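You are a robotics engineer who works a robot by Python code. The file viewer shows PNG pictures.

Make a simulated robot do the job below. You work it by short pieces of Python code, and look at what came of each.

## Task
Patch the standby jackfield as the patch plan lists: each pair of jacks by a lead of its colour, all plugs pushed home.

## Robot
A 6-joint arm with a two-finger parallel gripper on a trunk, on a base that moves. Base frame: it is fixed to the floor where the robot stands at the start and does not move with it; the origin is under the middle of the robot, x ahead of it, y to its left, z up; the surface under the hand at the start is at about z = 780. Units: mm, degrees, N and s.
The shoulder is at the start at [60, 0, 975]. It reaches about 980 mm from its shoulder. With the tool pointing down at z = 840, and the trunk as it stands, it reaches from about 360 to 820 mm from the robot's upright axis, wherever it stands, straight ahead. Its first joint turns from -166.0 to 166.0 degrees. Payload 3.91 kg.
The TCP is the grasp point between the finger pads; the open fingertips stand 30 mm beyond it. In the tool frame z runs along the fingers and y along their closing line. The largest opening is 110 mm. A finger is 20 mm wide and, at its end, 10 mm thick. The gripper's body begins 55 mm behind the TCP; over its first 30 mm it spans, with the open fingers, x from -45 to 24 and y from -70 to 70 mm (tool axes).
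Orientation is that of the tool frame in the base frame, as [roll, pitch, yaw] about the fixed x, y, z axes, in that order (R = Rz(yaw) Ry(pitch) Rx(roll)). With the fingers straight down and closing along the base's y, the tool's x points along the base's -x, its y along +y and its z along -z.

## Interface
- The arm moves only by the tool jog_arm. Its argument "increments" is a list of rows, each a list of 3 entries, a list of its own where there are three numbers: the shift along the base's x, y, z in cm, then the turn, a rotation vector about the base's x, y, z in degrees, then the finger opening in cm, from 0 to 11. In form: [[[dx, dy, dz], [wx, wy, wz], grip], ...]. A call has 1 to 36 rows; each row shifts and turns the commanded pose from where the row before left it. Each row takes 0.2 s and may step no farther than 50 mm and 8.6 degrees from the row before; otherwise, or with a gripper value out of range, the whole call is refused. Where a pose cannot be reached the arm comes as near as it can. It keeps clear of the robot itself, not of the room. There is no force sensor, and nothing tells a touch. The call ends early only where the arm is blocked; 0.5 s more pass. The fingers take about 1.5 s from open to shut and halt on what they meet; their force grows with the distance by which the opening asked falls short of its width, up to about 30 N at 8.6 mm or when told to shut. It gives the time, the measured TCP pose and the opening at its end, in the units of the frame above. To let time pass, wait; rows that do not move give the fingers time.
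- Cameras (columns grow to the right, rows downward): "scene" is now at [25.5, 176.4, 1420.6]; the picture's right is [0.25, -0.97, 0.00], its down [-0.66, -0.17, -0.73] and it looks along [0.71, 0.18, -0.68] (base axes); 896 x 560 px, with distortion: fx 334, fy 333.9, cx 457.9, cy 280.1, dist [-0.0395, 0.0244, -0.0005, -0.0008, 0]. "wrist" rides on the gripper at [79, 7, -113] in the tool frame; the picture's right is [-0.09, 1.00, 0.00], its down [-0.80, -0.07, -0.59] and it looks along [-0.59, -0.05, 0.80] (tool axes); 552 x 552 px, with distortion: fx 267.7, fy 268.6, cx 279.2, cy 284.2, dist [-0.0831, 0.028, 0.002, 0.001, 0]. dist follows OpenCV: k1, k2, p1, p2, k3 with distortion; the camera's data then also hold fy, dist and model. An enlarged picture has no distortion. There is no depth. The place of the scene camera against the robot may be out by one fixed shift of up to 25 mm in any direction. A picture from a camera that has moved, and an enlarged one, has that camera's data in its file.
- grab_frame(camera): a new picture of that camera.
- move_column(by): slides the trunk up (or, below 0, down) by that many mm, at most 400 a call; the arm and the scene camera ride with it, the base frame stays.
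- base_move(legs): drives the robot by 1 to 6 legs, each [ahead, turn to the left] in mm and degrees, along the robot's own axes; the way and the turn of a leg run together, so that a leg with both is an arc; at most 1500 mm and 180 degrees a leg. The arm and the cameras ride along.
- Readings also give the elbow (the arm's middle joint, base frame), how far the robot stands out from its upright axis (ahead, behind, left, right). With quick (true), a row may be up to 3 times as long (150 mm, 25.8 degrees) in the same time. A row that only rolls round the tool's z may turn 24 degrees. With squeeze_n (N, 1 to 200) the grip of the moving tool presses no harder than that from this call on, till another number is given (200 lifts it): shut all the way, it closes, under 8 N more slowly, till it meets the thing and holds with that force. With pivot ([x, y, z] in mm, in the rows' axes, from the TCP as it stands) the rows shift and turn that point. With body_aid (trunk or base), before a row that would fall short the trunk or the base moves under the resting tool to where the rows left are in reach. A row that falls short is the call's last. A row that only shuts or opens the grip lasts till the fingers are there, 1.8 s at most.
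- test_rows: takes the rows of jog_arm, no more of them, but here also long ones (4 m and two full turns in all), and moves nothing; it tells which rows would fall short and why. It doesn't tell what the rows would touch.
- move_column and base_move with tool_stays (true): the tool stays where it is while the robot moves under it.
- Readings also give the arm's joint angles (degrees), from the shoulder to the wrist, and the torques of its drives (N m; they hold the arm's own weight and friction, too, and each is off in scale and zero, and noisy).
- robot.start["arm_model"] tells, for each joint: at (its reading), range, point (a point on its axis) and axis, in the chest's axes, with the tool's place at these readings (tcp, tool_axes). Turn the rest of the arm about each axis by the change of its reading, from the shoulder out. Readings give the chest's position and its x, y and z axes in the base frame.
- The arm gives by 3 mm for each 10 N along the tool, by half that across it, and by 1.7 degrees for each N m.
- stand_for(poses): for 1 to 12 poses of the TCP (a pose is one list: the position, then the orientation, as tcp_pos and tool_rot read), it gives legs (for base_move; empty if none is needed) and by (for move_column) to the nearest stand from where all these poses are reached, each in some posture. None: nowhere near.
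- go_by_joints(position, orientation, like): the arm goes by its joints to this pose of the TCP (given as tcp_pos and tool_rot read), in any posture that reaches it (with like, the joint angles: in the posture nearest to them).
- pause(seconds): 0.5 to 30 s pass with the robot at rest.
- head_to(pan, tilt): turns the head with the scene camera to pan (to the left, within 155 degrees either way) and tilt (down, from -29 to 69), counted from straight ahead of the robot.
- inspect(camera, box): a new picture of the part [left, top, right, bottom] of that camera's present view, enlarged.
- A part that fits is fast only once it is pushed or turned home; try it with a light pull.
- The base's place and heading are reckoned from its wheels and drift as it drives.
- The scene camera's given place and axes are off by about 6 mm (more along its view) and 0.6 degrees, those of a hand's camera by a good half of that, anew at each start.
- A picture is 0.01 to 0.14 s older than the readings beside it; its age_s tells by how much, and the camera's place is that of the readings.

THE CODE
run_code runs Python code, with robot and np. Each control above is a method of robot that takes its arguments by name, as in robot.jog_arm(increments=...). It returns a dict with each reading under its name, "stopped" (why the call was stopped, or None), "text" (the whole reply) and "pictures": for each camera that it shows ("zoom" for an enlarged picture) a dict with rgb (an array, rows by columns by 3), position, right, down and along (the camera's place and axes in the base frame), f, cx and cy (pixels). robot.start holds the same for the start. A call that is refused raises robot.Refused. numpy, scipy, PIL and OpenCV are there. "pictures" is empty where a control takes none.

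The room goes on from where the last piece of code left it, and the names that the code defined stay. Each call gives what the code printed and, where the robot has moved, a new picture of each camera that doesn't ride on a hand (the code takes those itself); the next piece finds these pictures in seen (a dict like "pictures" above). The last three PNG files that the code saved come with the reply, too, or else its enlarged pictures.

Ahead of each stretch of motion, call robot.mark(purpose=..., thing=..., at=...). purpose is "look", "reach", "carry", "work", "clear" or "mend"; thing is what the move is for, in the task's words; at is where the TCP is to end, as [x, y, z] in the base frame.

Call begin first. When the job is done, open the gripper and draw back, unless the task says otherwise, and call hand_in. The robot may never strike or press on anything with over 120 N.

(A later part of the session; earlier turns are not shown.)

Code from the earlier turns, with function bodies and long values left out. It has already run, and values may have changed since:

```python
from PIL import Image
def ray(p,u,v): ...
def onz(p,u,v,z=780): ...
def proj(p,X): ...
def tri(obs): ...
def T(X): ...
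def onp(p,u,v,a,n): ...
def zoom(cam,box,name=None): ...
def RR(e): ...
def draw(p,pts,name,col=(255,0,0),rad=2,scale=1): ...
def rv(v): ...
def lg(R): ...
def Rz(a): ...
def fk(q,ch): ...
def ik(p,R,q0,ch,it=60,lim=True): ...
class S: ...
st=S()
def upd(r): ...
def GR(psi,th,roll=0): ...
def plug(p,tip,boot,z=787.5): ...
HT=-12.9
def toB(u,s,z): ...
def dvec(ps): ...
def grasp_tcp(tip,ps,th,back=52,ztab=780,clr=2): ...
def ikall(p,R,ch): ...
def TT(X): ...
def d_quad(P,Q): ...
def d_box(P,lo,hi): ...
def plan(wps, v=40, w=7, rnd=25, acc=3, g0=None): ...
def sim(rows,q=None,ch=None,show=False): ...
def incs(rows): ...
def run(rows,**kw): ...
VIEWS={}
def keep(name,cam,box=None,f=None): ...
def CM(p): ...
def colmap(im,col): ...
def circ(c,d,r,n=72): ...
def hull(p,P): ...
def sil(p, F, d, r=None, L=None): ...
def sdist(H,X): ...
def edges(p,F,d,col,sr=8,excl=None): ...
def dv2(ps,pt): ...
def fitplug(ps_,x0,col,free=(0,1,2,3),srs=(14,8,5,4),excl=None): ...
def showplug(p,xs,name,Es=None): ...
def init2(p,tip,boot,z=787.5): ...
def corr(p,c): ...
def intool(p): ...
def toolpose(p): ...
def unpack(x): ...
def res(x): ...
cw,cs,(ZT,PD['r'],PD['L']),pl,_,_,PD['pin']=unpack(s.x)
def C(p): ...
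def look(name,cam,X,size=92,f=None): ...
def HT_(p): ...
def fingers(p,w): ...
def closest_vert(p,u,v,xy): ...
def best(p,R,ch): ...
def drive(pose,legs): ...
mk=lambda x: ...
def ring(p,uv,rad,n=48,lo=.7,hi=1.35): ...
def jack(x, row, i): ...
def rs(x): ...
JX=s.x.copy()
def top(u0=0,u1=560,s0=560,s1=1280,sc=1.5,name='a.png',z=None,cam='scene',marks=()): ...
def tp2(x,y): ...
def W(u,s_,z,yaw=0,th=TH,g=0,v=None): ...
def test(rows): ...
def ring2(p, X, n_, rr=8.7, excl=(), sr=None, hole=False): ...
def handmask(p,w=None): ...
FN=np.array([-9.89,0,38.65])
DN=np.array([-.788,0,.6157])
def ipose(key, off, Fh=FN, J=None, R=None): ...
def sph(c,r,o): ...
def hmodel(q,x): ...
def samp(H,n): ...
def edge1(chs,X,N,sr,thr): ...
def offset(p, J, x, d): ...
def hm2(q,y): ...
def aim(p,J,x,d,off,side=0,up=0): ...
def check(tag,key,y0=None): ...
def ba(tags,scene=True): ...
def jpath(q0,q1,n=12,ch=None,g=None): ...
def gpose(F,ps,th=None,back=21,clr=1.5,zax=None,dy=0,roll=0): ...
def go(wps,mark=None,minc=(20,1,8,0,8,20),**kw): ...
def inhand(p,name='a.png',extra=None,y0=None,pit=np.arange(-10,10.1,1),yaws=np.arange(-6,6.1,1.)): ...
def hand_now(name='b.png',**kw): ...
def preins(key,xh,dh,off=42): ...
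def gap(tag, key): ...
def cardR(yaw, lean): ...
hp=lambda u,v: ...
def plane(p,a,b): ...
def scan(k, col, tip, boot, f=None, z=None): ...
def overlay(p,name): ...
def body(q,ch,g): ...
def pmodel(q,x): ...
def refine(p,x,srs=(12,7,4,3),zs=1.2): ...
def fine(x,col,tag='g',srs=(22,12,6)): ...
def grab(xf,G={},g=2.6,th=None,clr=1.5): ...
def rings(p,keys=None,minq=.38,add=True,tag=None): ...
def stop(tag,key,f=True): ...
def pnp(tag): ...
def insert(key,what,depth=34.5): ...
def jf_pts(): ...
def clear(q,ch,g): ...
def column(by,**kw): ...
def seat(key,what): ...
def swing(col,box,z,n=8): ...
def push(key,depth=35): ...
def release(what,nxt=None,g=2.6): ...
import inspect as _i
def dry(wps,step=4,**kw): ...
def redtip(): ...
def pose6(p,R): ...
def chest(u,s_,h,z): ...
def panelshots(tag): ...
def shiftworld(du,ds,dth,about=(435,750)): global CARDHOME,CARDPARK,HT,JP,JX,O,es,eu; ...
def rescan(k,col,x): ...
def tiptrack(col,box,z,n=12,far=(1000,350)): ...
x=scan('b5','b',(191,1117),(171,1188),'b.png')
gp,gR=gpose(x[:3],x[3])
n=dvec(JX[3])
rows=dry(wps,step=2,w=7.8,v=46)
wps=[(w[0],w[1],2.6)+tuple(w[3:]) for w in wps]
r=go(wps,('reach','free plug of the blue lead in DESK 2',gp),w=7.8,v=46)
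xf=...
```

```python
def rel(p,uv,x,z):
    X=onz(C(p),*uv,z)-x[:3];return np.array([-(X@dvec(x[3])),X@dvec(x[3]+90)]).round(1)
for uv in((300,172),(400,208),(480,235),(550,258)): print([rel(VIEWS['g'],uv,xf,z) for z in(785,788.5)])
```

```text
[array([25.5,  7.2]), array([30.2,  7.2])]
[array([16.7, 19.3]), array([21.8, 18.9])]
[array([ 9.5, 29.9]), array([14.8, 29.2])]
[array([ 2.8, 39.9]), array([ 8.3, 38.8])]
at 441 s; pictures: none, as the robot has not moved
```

```python
def grab2(xf,g=2.0,b0=13,b1=19.5,side=0,G={},clr=1.5):
    gp0,gR=gpose(xf[:3],xf[3],zax=xf[2]-.3,back=b0,clr=clr,**G);gp1,_=gpose(xf[:3],xf[3],zax=xf[2]-.3,back=b1,clr=clr,**G);sd=dvec(xf[3]+90)*side
    rows=plan([(gp0-st.err+sd+[0,0,14],gR,g),(gp0-st.err+sd+[0,0,1],gR,g),(gp1-st.err+sd*.5,gR,g)],v=9,rnd=1.5)
    rows=[(p,R,g) for p,R,_ in rows];rows+=[(rows[-1][0],rows[-1][1],0.0)]
    r=run(rows)
    p=look('h','wrist',st.p+st.R@(FN+DN*10),92);xh,dh,y=inhand(p,'b.png',pit=np.arange(-6,6.1,1));print('hand',y)
    Image.fromarray(np.hstack([p['rgb'],np.array(Image.open('b.png'))])).save('b.png');return xh,dh
xh,dh=grab2(xf,side=-.6)
print(xh,st.w)
```

```text
t 443.8 tcp [ 679.1 1082.6  813.9] err [-0.49  0.97  0.59] [0.11, -0.23, -0.13] w 12.3 q [-63.3  44.4  66.9 -24.5  98.2 141.6] chz 814.7
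hand [-0.95 -0.16 -0.7   4.86  2.91]
[-7.61  0.84 39.86  4.86  2.91] 12.3
at 444 s; pictures: scene, b.png
```

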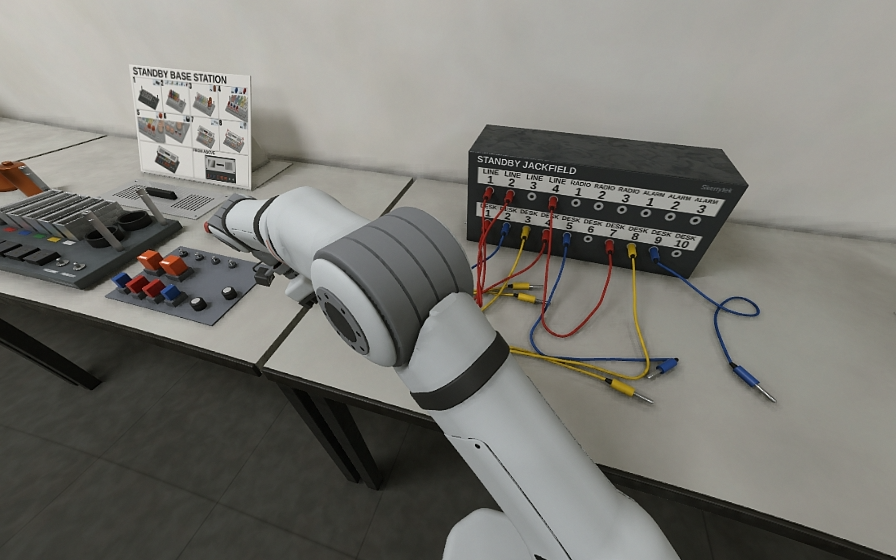

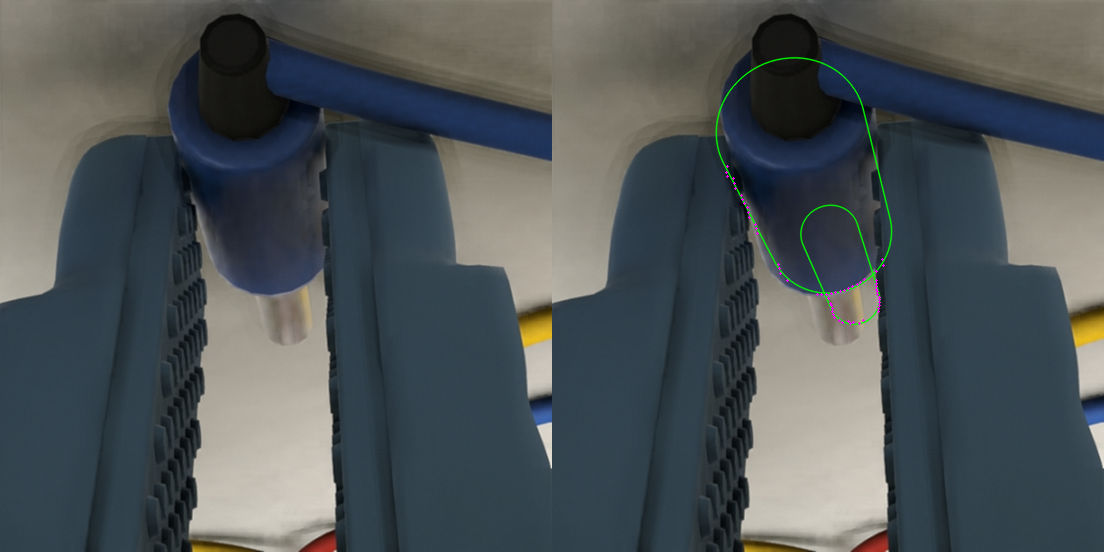

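```python
for y0 in([-3,0,0,0,0],[-2.5,0,-1,0,0]):
    xh,dh,y=inhand(VIEWS['h'],'b.png',y0=np.array(y0,float));print(y,xh)
```

```text
[-0.91 -0.05 -0.67  0.15 -0.81] [-8.73 -0.33 38.66  0.15 -0.81]
[-1.2  -0.04 -1.97  0.02  0.2 ] [-7.73  0.03 39.47  0.02  0.2 ]
at 444 s; pictures: b.png
```

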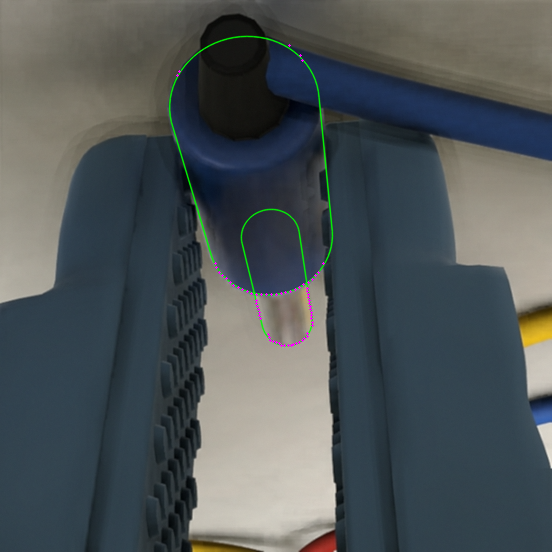

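```python
src=_i.getsource(inhand).replace('(y-[-.8,.1,0,0,0])','(y-[PRI0,.1,0,0,0])').replace('np.array([-.8,.1,h,t,w])','np.array([PRI0,.1,h,t,w])');INH_SRC=src;exec(src)
PRI0=-2.3
xh,dh,y=inhand(VIEWS['h'],'b.png',y0=np.array([-2.3,0,-1.2,0,0]));print(y,xh);yC=y.copy()
p_,R_=preins(('U',5),xh,dh)
wps=[(st.cp+[0,0,36],st.cR,0,20),W(105,1085,885,-70,32,v=34),W(62,960,895,-60,24,v=30),W(95,845,905,-40,16,v=30),W(215,800,950,-12,24,v=32),(p_+[0,0,16]-dvec(HT)*16,R_,0,24),(p_,R_,0,20)]
rows=dry(wps,step=2,w=7.5);test(rows)
L2b=jack(JX,'L',2)-dvec(JX[3])*43
print([round(np.linalg.norm(p+R@(xh[:3]-dh*43)-L2b)) for p,R,g in rows[::2]])
```

```text
[-2.45  0.09 -1.46  0.13  0.08] [-7.03  0.12 38.33  0.13  0.08]
rows 26 ikerr 0.0 maxdq 10.4 min|j6| 32.3 clear [464.  75. 101.  13.  63. 345.] at [13 25 25  0  0 25] endq [-17.  -3. 116. -22.  32.  34.]
0 [ 167. 1175.  823.] [-63.  44.  67. -24.  99. 141.] 0.0
2 [ 157. 1160.  852.] [-64.  39.  70. -24.  99. 140.] 0.0
4 [ 124. 1112.  874.] [-64.  28.  85. -22.  93. 141.] 0.0
6 [  96. 1059.  887.] [-64.  17.  98. -21.  87. 139.] 0.0
8 [  77. 1004.  891.] [-63.   7. 110. -21.  82. 135.] 0.0
10 [ 68. 949. 896.] [-60.  -3. 119. -20.  76. 127.] 0.0
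12 [ 81. 894. 901.] [-52. -11. 126. -20.  71. 110.] 0.0
14 [105. 847. 909.] [-41. -17. 129. -19.  66.  89.] 0.0
16 [149. 825. 925.] [-33. -16. 126. -19.  62.  70.] 0.0
18 [198. 808. 943.] [-25. -14. 123. -19.  56.  52.] 0.0
20 [243. 804. 953.] [-21. -12. 120. -19.  49.  42.] 0.0
22 [288. 808. 956.] [-19.  -8. 118. -21.  41.  37.] 0.0
24 [326. 812. 948.] [-17.  -4. 116. -22.  34.  35.] 0.0
every row is in reach ... 
[340, 335, 331, 332, 334, 338, 330, 319, 290, 262, 232, 200, 173]
at 444 s; pictures: scene, b.png
```

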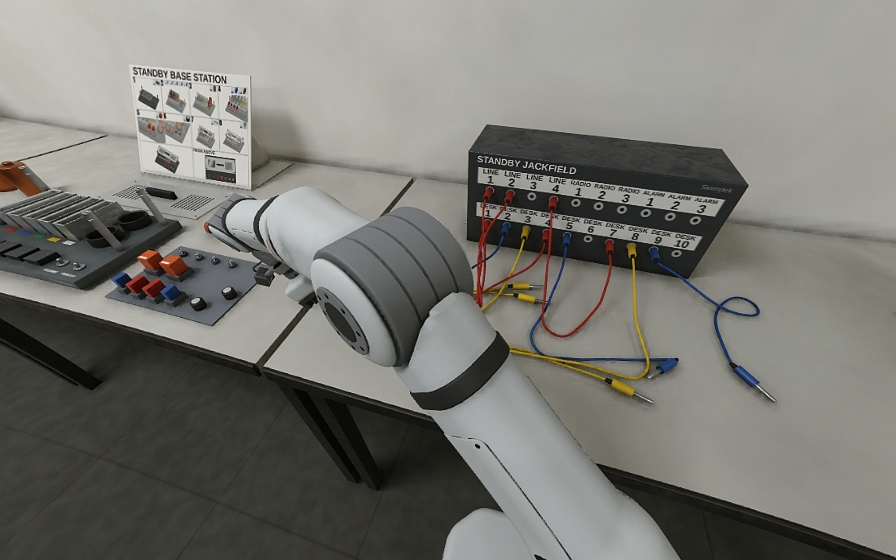

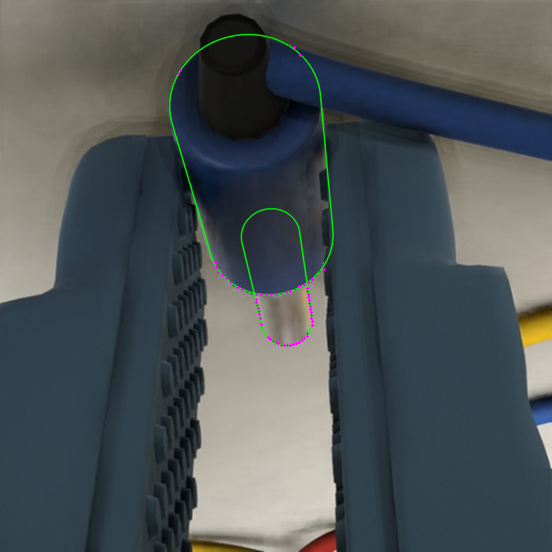

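```python
wps=[(st.cp+[0,0,36],st.cR,0,20),W(80,1095,875,-74,34,v=34),W(15,975,885,-76,30,v=30),W(55,865,895,-62,20,v=28),W(205,815,945,-16,24,v=32),(p_+[0,0,16]-dvec(HT)*16,R_,0,24),(p_,R_,0,20)]
rows=dry(wps,step=2,w=7.5)
print([round(np.linalg.norm(p+R@(xh[:3]-dh*43)-L2b)) for p,R,g in rows[::2]])
r=go(wps,('carry','blue lead to RADIO 1',ipose(('U',5),-29.5)[0]),w=7.5)
if r: check('U5a',('U',5),y0=yC);keep('w0','wrist',f='b.png')
```

```text
rows 30 ikerr 0.0 maxdq 9.3 min|j6| 32.3 clear [463.  75. 101.  13.  63. 345.] at [15 29 29  0  0 29] endq [-17.  -3. 116. -22.  32.  34.]
0 [ 167. 1175.  823.] [-63.  44.  67. -24.  99. 141.] 0.0
2 [ 153. 1163.  850.] [-64.  40.  70. -24. 100. 141.] 0.0
4 [ 110. 1122.  866.] [-66.  30.  83. -21.  96. 145.] 0.0
6 [  71. 1076.  876.] [-67.  21.  95. -19.  92. 148.] 0.0
8 [  42. 1025.  881.] [-68.  12. 106. -18.  89. 150.] 0.0
10 [ 23. 974. 885.] [-67.   4. 116. -17.  86. 149.] 0.0
12 [ 34. 924. 890.] [-62.  -5. 123. -18.  81. 140.] 0.0
14 [ 54. 878. 895.] [-55. -12. 128. -19.  76. 126.] 0.0
16 [ 86. 855. 905.] [-47. -15. 128. -22.  72. 110.] 0.0
18 [124. 842. 918.] [-41. -15. 127. -24.  67.  93.] 0.0
20 [162. 829. 931.] [-34. -15. 125. -24.  62.  75.] 0.0
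22 [202. 818. 943.] [-28. -13. 122. -22.  56.  57.] 0.0
24 [243. 814. 950.] [-23. -11. 120. -22.  49.  48.] 0.0
26 [288. 813. 955.] [-20.  -8. 118. -22.  41.  40.] 0.0
28 [326. 812. 948.] [-17.  -4. 116. -22.  34.  35.] 0.0
[340, 339, 347, 359, 369, 378, 367, 353, 329, 302, 277, 253, 225, 196, 173]
rows 30 ikerr 0.0 maxdq 9.3 min|j6| 32.3 clear [463.  75. 101.  13.  63. 345.] at [15 29 29  0  0 29] endq [-17.  -3. 116. -22.  32.  34.]
every row is in reach ... 
t 450.2 tcp [756.2 688.8 945.2] err [-0.03 -0.38  0.6 ] [0.06, -0.08, 0.15] w 12.6 q [-16.6  -2.8 116.1 -22.3  31.9  34.2] chz 814.7
pnp [ 2.1   1.27  1.1   0.16 -0.04 -0.02] 0.31 13 hand [-2.94  0.18 -1.24  0.19 -0.38] tip off [-42.81  -1.6    0.46] dir [-0.4   0.04]
at 450 s; pictures: scene, a.png, b.png
```

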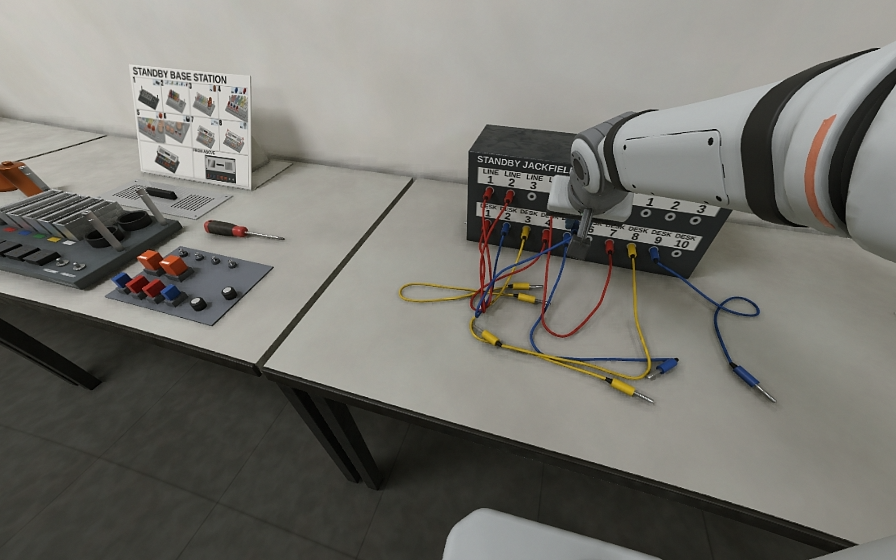

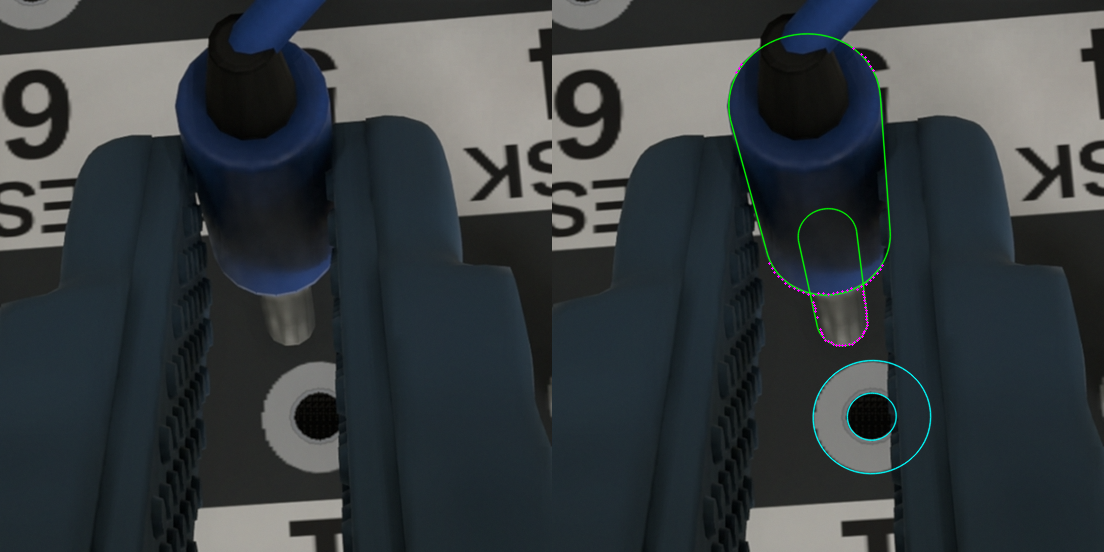

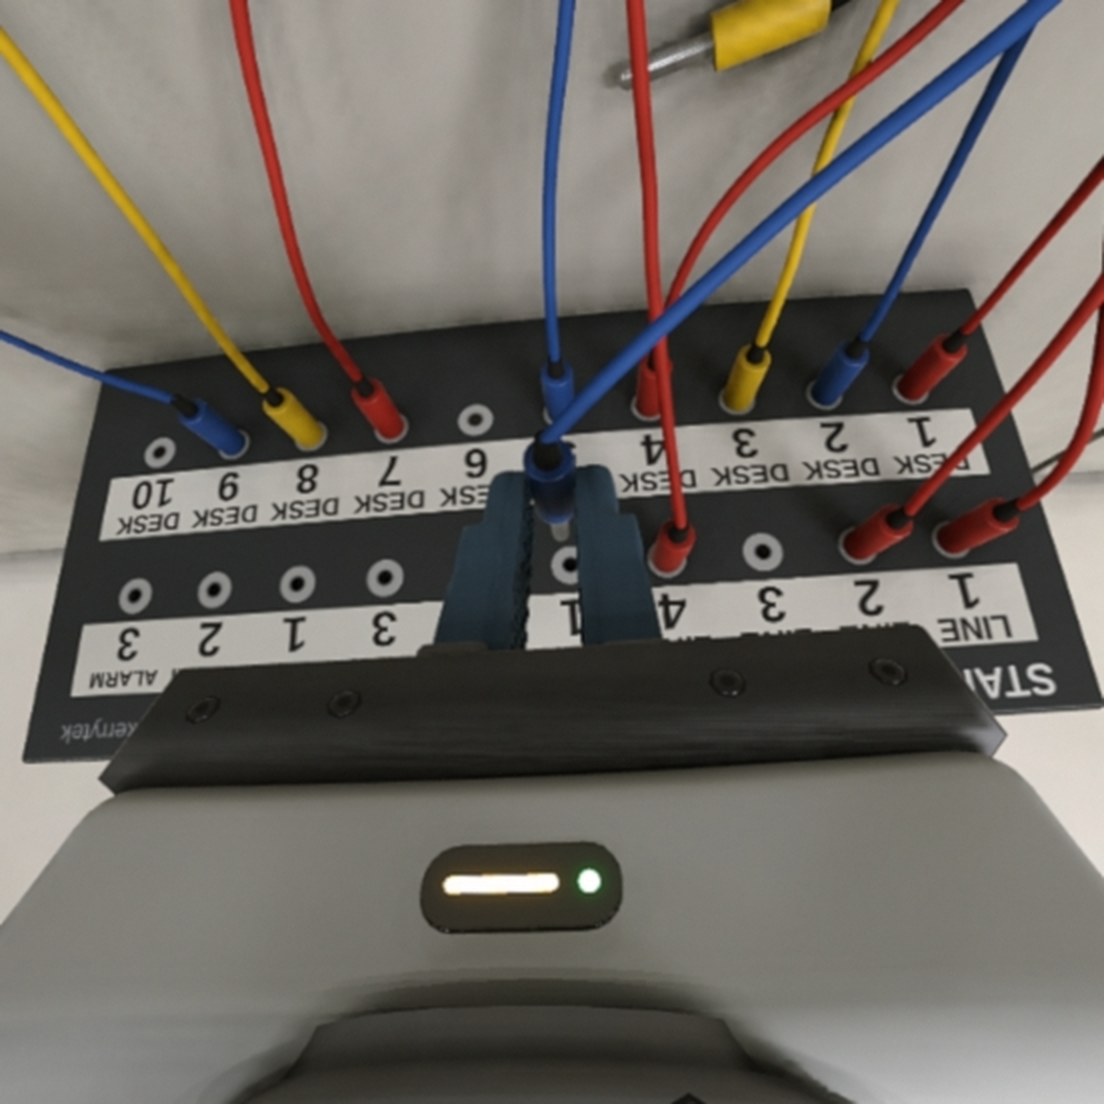

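```python
JX[:3]+=[1.6,.8,.9]
ok=seat(('U',5),'blue plug in RADIO 1');PRI0=-.8
keep('w0','wrist',f='b.png')
top(60,460,380,1180,sc=1.8,name='c.png');
```

```text
t 451.8 tcp [794.  681.7 944.8] err [-0.73  0.62  0.62] [-0.18, -0.06, 0.07] w 12.6 q [-15.1   2.5 110.2 -19.8  32.   30.4] chz 814.7
pnp [-1.42 -1.01 -0.41  0.18 -0.04  0.07] 0.3 8 hand [-2.7   0.09 -1.5  -0.04 -0.2 ] tip off [-3.73  1.2   0.51] dir [0.29 0.12]
stopped None lag 6.3 F 26.0 1.1 -5.8 gap 0.03 6 w 12.6
released, gap (np.float64(-0.0656538324185601), 6)
at 455 s; pictures: scene, a.png, b.png, c.png
```

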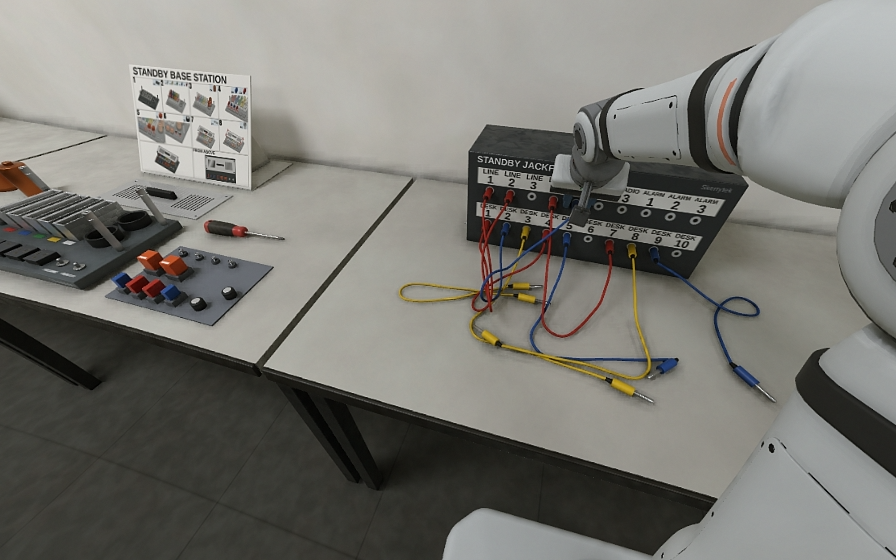

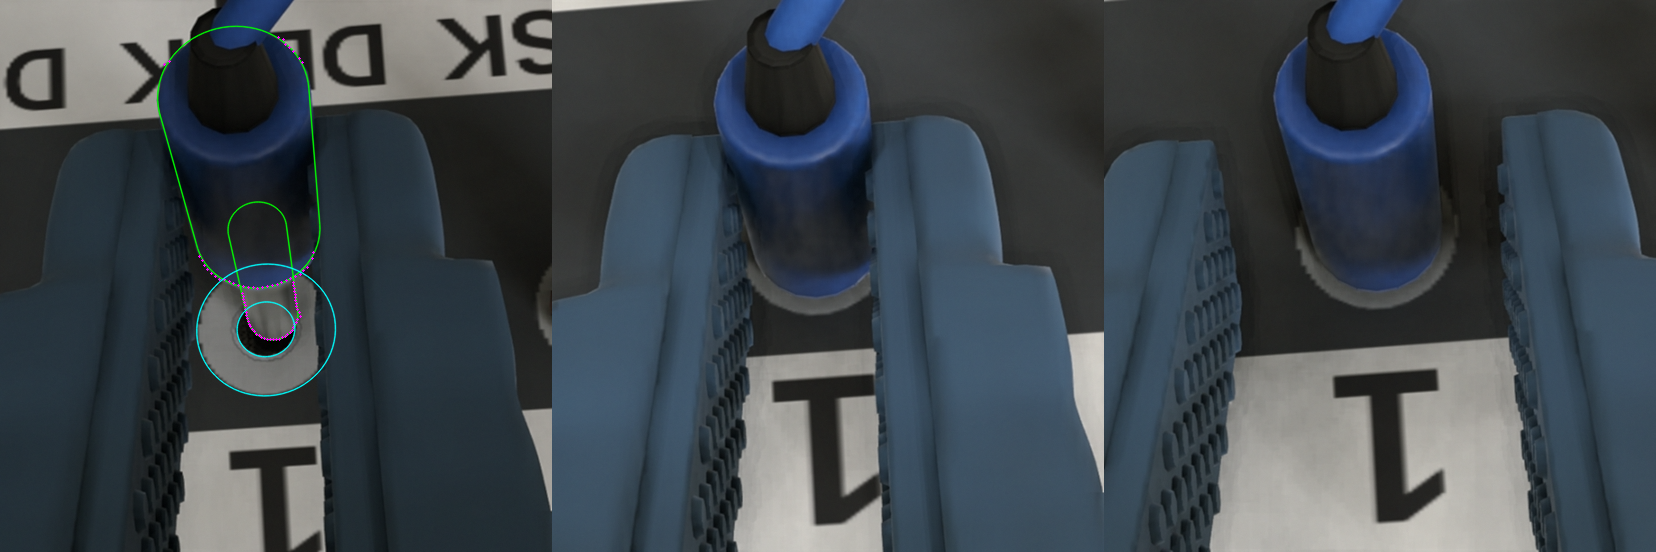

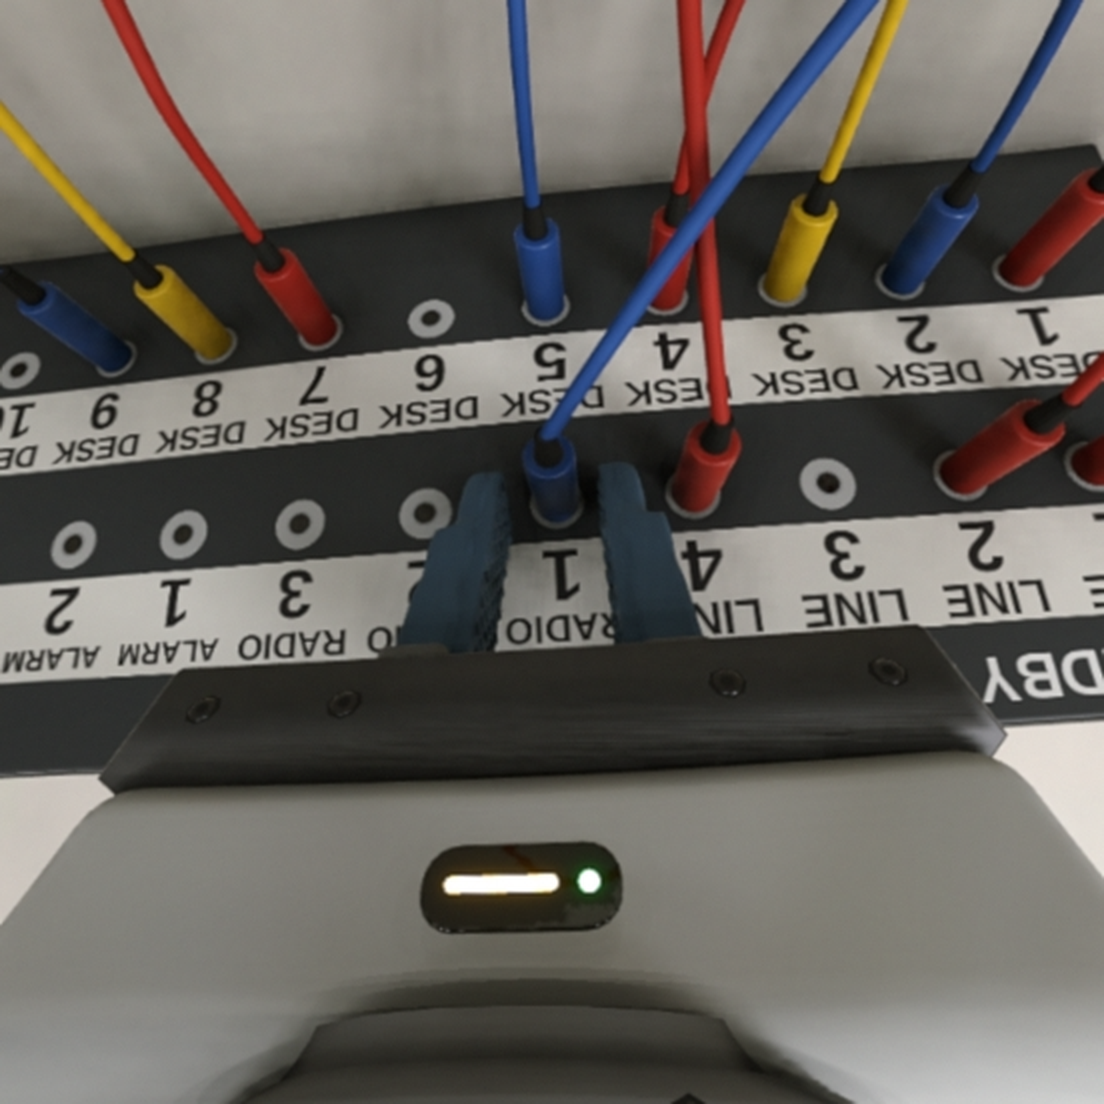

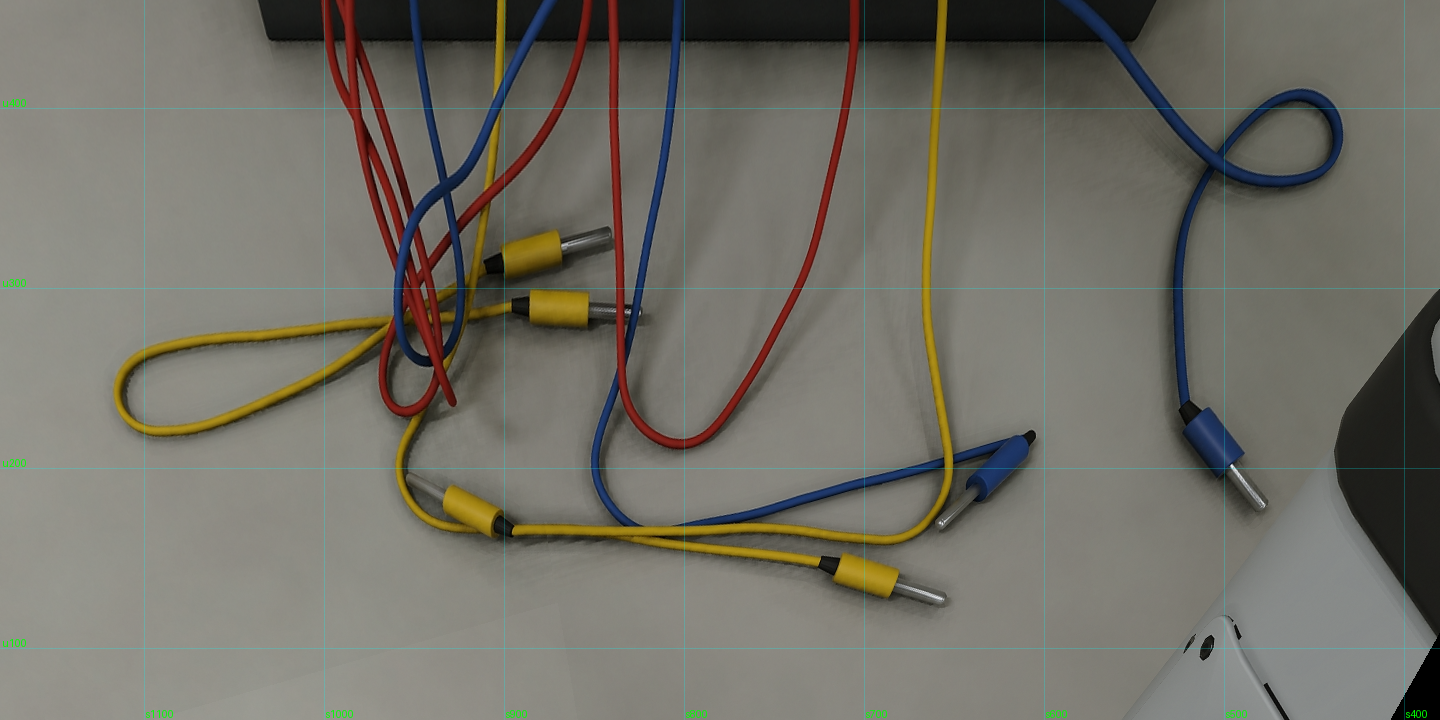

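```python
JX[:3]+=[-.7,-.5,-.2]
x=scan('b2','b',(176,477),(235,522),'b.png')
gp,gR=gpose(x[:3],x[3]);n=dvec(JX[3]);print(best(gp,gR,st.ch))
wps=[(st.cp+[0,0,24]-n*10,st.cR,2.6,18),W(335,785,1010,-8,32,2.6),W(275,660,1000,-55,24,2.6),W(240,560,930,-112,30,2.6),(gp+[0,0,52],gR,2.6,30),(gp+[0,0,30],gR,2.6,16)]
rows=dry(wps,step=2,w=7.8,v=44);test(rows)
```

```text
b2 [199.  499.8 788.5] -142.4 m 0.86 107
[ 13.58  19.56 109.69 -28.29  79.25 143.39]
rows 26 ikerr 0.0 maxdq 7.1 min|j6| 33.1 clear [346.   8.  42.  33.  83. 278.] at [23  0  0 25 25  0] endq [ 14.  17. 108. -28.  83. 141.]
0 [401. 811. 954.] [-14.   6. 104. -18.  34.  28.] 0.0
2 [372. 801. 985.] [-14.   2. 104. -17.  42.  29.] 0.0
4 [ 327.  768. 1008.] [-13.  -3. 104. -18.  53.  38.] 0.0
6 [ 308.  728. 1005.] [-10.  -5. 105. -21.  59.  50.] 0.0
8 [ 288.  688. 1002.] [ -7.  -5. 105. -22.  65.  60.] 0.0
10 [272. 652. 994.] [ -3.  -4. 106. -24.  69.  72.] 0.0
12 [263. 625. 975.] [ -1.  -2. 107. -27.  72.  85.] 0.0
14 [253. 598. 957.] [  2.   0. 108. -29.  75.  98.] 0.0
16 [244. 572. 938.] [  5.   3. 108. -29.  78. 111.] 0.0
18 [237. 553. 919.] [  8.   6. 107. -29.  80. 120.] 0.0
20 [232. 540. 898.] [ 10.  10. 107. -29.  83. 128.] 0.0
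22 [227. 527. 875.] [ 12.  14. 107. -28.  85. 136.] 0.0
24 [224. 520. 851.] [ 13.  17. 107. -28.  84. 140.] 0.0
every row is in reach ...
at 455 s; pictures: scene, b.png
```

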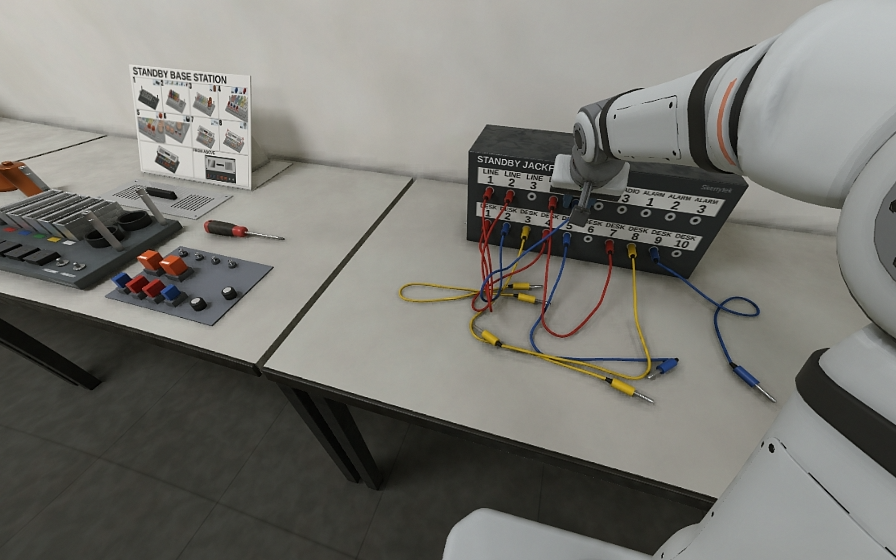

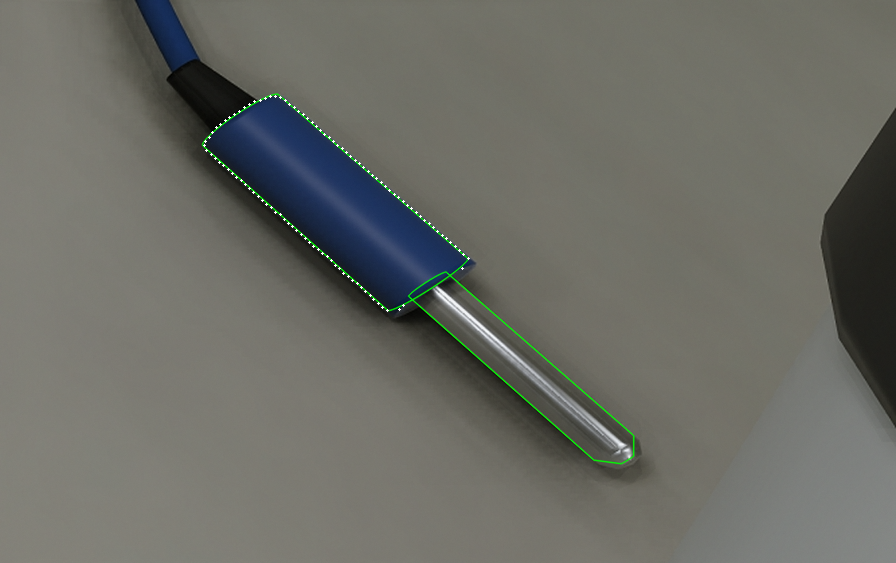

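```python
r=go(wps,('reach','free plug of the blue lead in DESK 9',gp),w=7.8,v=44)
if r: xf=fine(x,'b')
```

```text
rows 26 ikerr 0.0 maxdq 7.1 min|j6| 33.1 clear [346.   8.  42.  33.  83. 278.] at [23  0  0 25 25  0] endq [ 14.  17. 108. -28.  83. 141.]
every row is in reach ... 
t 460.1 tcp [583.  431.  843.6] err [1.01 1.29 0.53] [-0.11, 0.06, -0.04] w 26.2 q [ 13.5  17.5 107.5 -28.   83.1 141.5] chz 814.9
plug [197.67 504.69 789.36] -142.9 pitch -0.9 shift [-0.15  5.01  0.86 -0.54 -0.94] track [-0.51 -0.23  0.4 ]
at 460 s; pictures: scene, a.png
```

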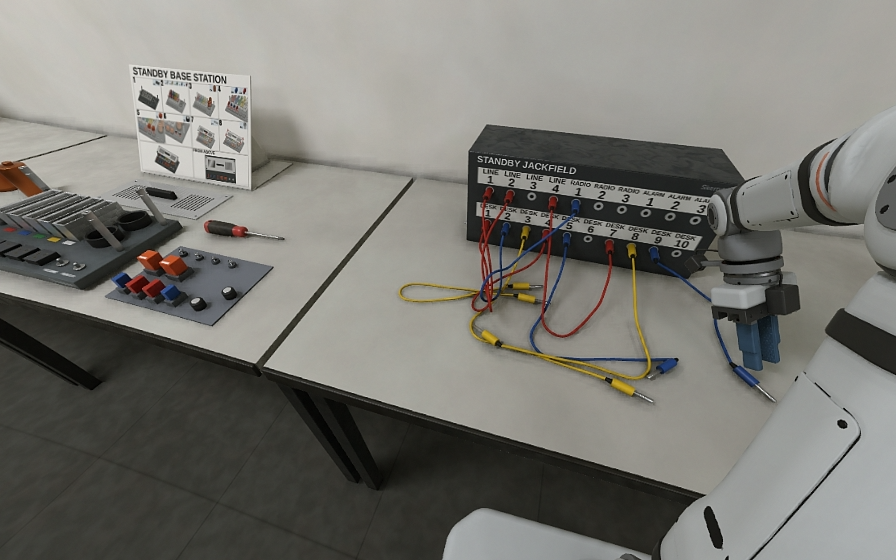

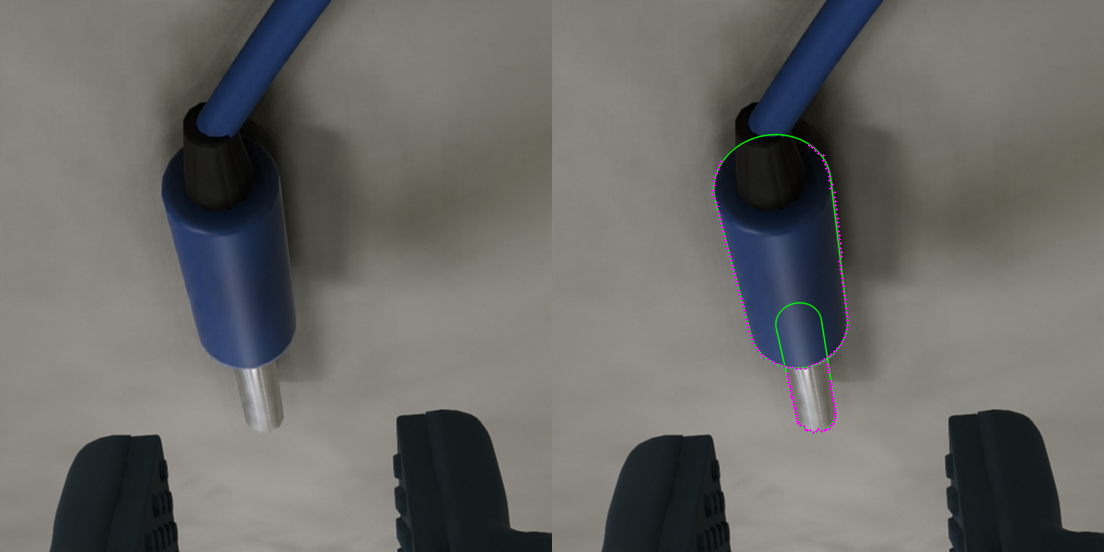

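```python
xh,dh=grab(xf)
p_,R_=preins(('U',6),xh,dh)
wps=[(st.cp+[0,0,36],st.cR,0,22),W(205,505,1020,-112,28),W(200,570,1165,-68,18),W(265,720,1120,-18,24),(p_+[0,0,26]-dvec(HT)*14,R_,0,26),(p_,R_,0,20)]
rows=dry(wps,step=2,w=7.5);test(rows)
L9b=jack(JX,'L',9)-dvec(JX[3])*43
print([round(np.linalg.norm(p+R@(xh[:3]-dh*43)-L9b)) for p,R,g in rows[::2]])
```

```text
t 462.0 tcp [583.6 434.9 814. ] err [1.13 0.21 0.77] [-0.15, 0.15, -0.2] w 12.5 q [ 13.   19.7 109.5 -27.8  79.8 144.4] chz 814.9
hand [-0.46  0.18 -0.16  0.76 -0.49]
rows 29 ikerr 0.0 maxdq 9.5 min|j6| 29.2 clear [322.  77.  58.  14.  64. 328.] at [ 5 28  0  0  0  0] endq [-10.  -5. 118. -16.  29.  23.]
0 [223. 524. 824.] [ 13.  18. 109. -28.  81. 143.] 0.0
2 [221. 521. 870.] [ 13.  14. 107. -28.  84. 137.] 0.0
4 [213. 513. 944.] [ 14.   5. 105. -29.  85. 120.] 0.0
6 [ 206.  509. 1017.] [ 16.  -1. 100. -28.  87. 101.] 0.0
8 [ 203.  526. 1067.] [ 15.  -5.  95. -25.  89.  85.] 0.0
10 [ 202.  547. 1114.] [ 14.  -7.  89. -21.  92.  70.] 0.0
12 [ 202.  570. 1156.] [ 13.  -8.  83. -16.  95.  56.] 0.0
14 [ 217.  610. 1153.] [  7.  -9.  84. -15.  91.  48.] 0.0
16 [ 236.  653. 1140.] [  1. -10.  87. -14.  86.  41.] 0.0
18 [ 255.  697. 1127.] [ -5.  -9.  90. -12.  80.  33.] 0.0
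20 [ 271.  725. 1101.] [ -8. -10.  95. -11.  72.  27.] 0.0
22 [ 287.  740. 1058.] [ -9. -10. 103. -12.  59.  25.] 0.0
24 [ 303.  755. 1012.] [-10. -10. 111. -13.  46.  23.] 0.0
26 [320. 766. 969.] [-10.  -7. 117. -14.  34.  22.] 0.0
28 [332. 769. 944.] [-10.  -5. 118. -16.  29.  23.] 0.0
every row is in reach ... 
[198, 196, 221, 264, 294, 327, 359, 347, 327, 313, 289, 251, 214, 184, 167]
at 462 s; pictures: scene, b.png
```

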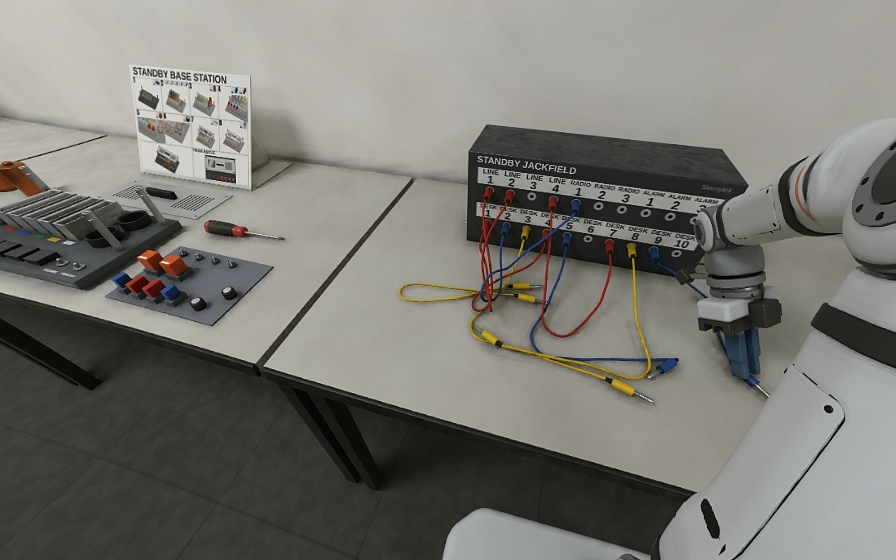

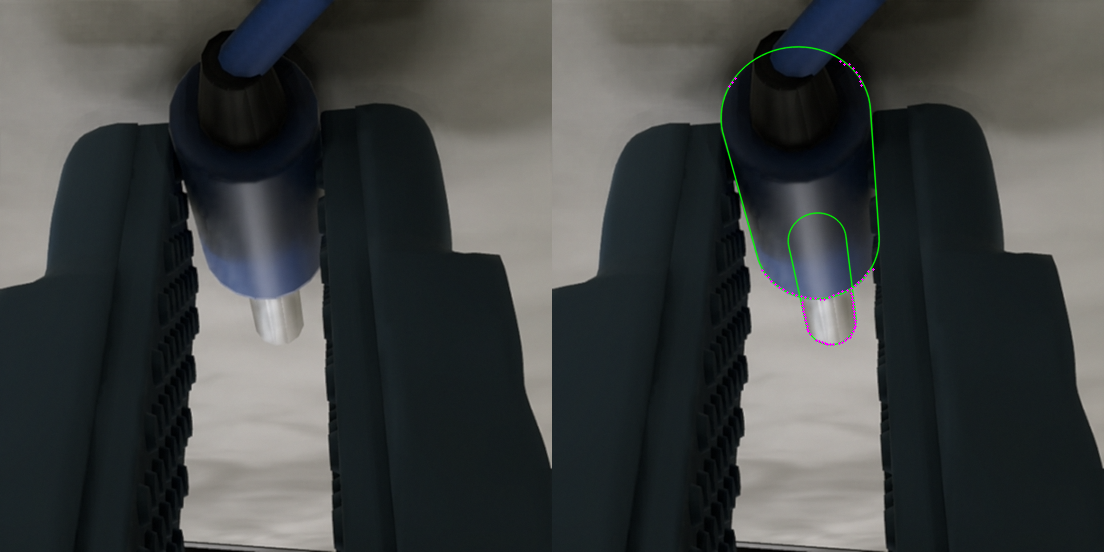

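```python
wps=[(st.cp+[0,0,36],st.cR,0,22),W(205,505,1020,-112,28),W(200,580,1165,-68,18),W(260,760,1115,-16,24),(p_+[0,0,26]-dvec(HT)*14,R_,0,26),(p_,R_,0,20)]
r=go(wps,('carry','blue lead to RADIO 2',ipose(('U',6),-29.5)[0]),w=7.5)
if r: check('U6a',('U',6));keep('w0','wrist',f='b.png')
```

```text
rows 29 ikerr 0.0 maxdq 9.5 min|j6| 29.2 clear [322.  77.  58.  14.  64. 328.] at [ 5 28  0  0  0  0] endq [-10.  -5. 118. -16.  29.  23.]
every row is in reach ... 
t 468.3 tcp [744.6 648.1 943.5] err [-0.16  0.13 -0.37] [-0.05, -0.23, -0.28] w 12.5 q [-10.4  -4.7 118.5 -16.4  28.8  24.1] chz 814.9
pnp [-0.72  0.81 -0.72  0.21 -0.02 -0.08] 0.43 12 hand [-0.92  0.16  0.03  0.73 -1.15] tip off [-41.82  -0.58   1.46] dir [-0.91  0.24]
at 468 s; pictures: scene, a.png, b.png
```

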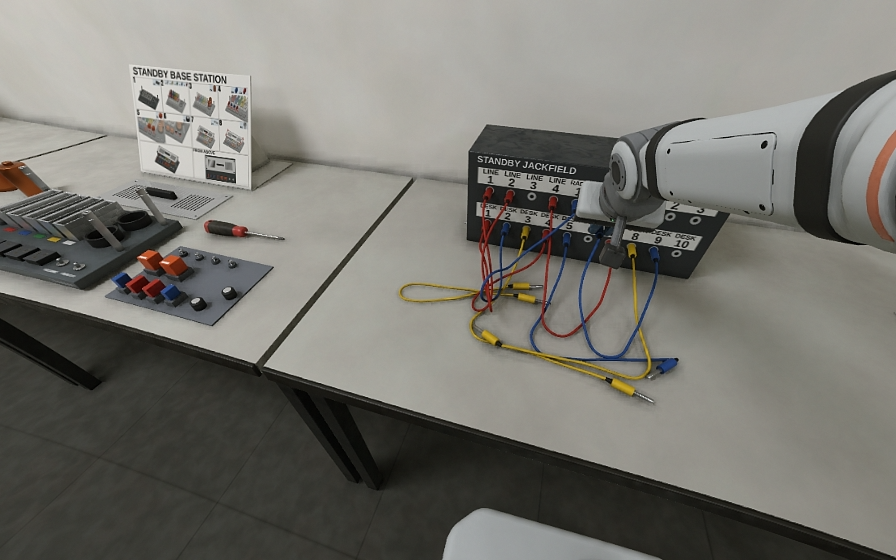

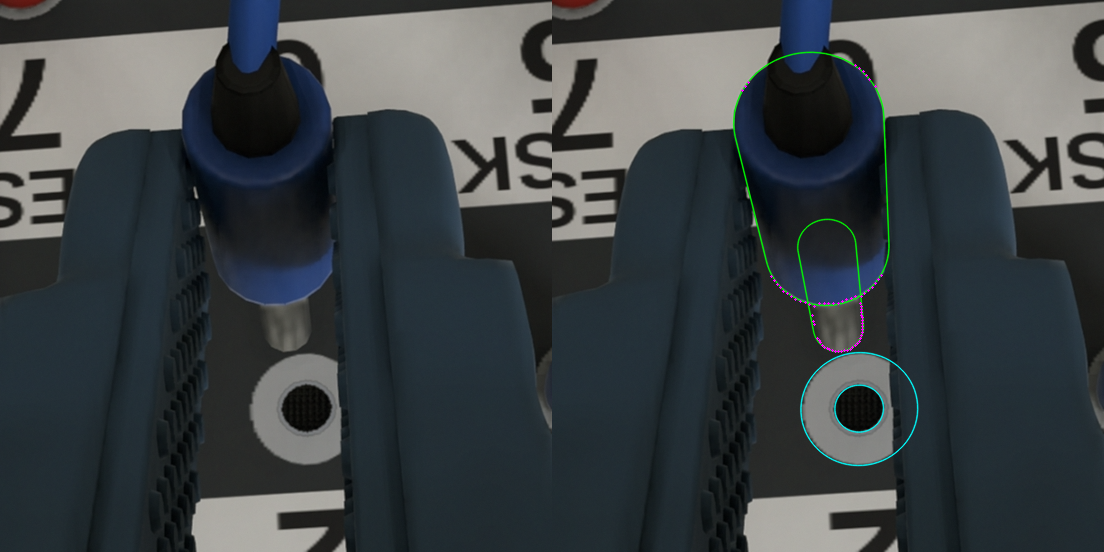

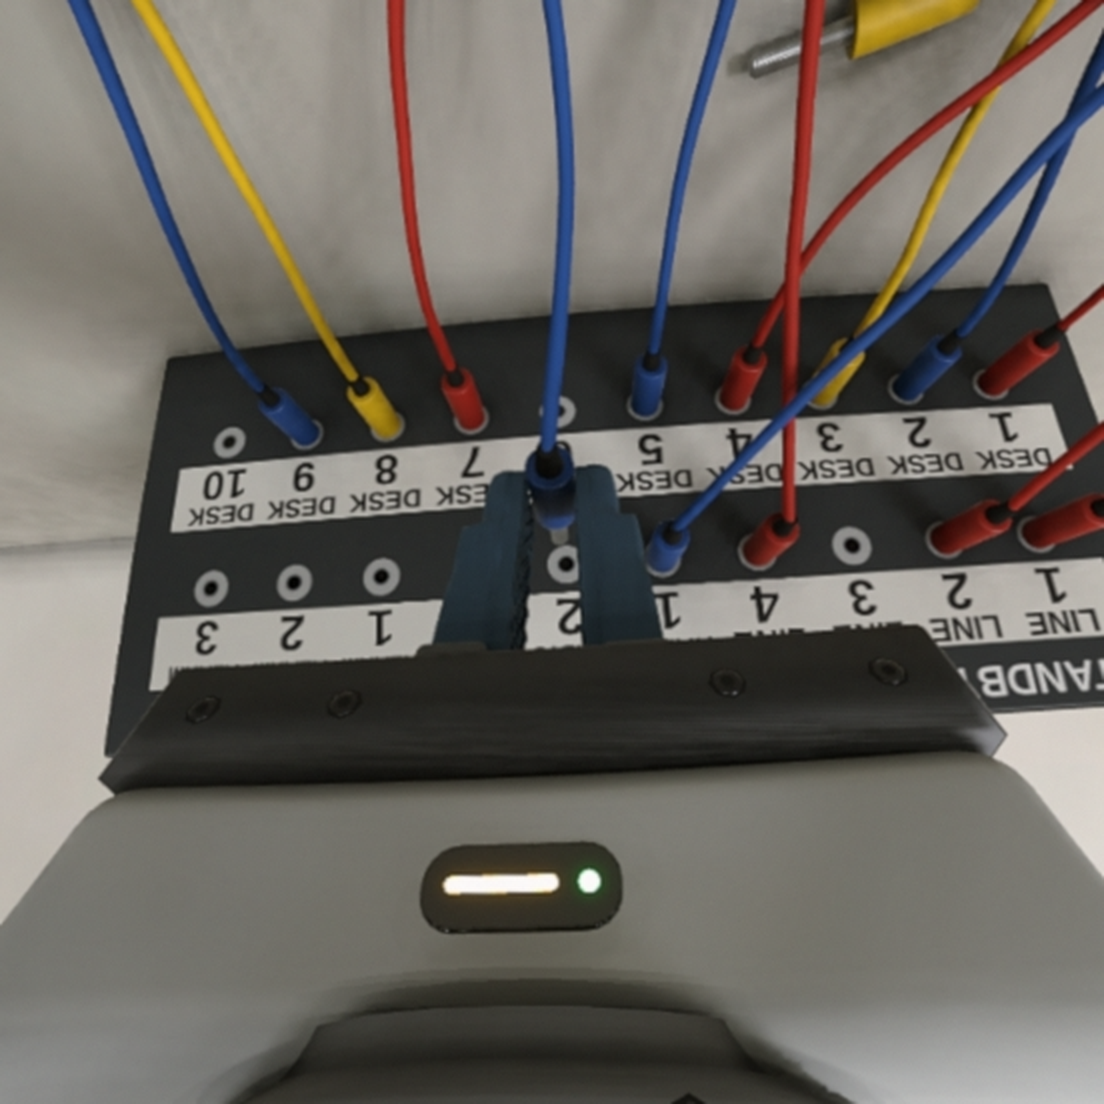

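```python
ok=seat(('U',6),'blue plug in RADIO 2')
look('zA','scene',toB(195,630,ZT+5),70,'b.png')
top(60,460,480,1180,sc=2.0,name='c.png');
```

```text
t 469.8 tcp [783.  639.4 942.4] err [ 0.99  0.85 -0.26] [-0.05, 0.13, -0.05] w 12.5 q [ -8.8   0.8 112.6 -12.8  29.2  18.8] chz 814.9
pnp [ 0.07  1.85  0.88  0.21 -0.03  0.09] 0.22 7 hand [-0.78  0.13 -0.22  0.51 -1.05] tip off [-2.78  0.13  0.07] dir [0.3 0. ]
stopped None lag 7.3 F 30.9 1.6 -9.5 gap 0.38 6 w 12.5
released, gap (np.float64(0.325230692497413), 6)
at 473 s; pictures: scene, a.png, b.png, c.png
```

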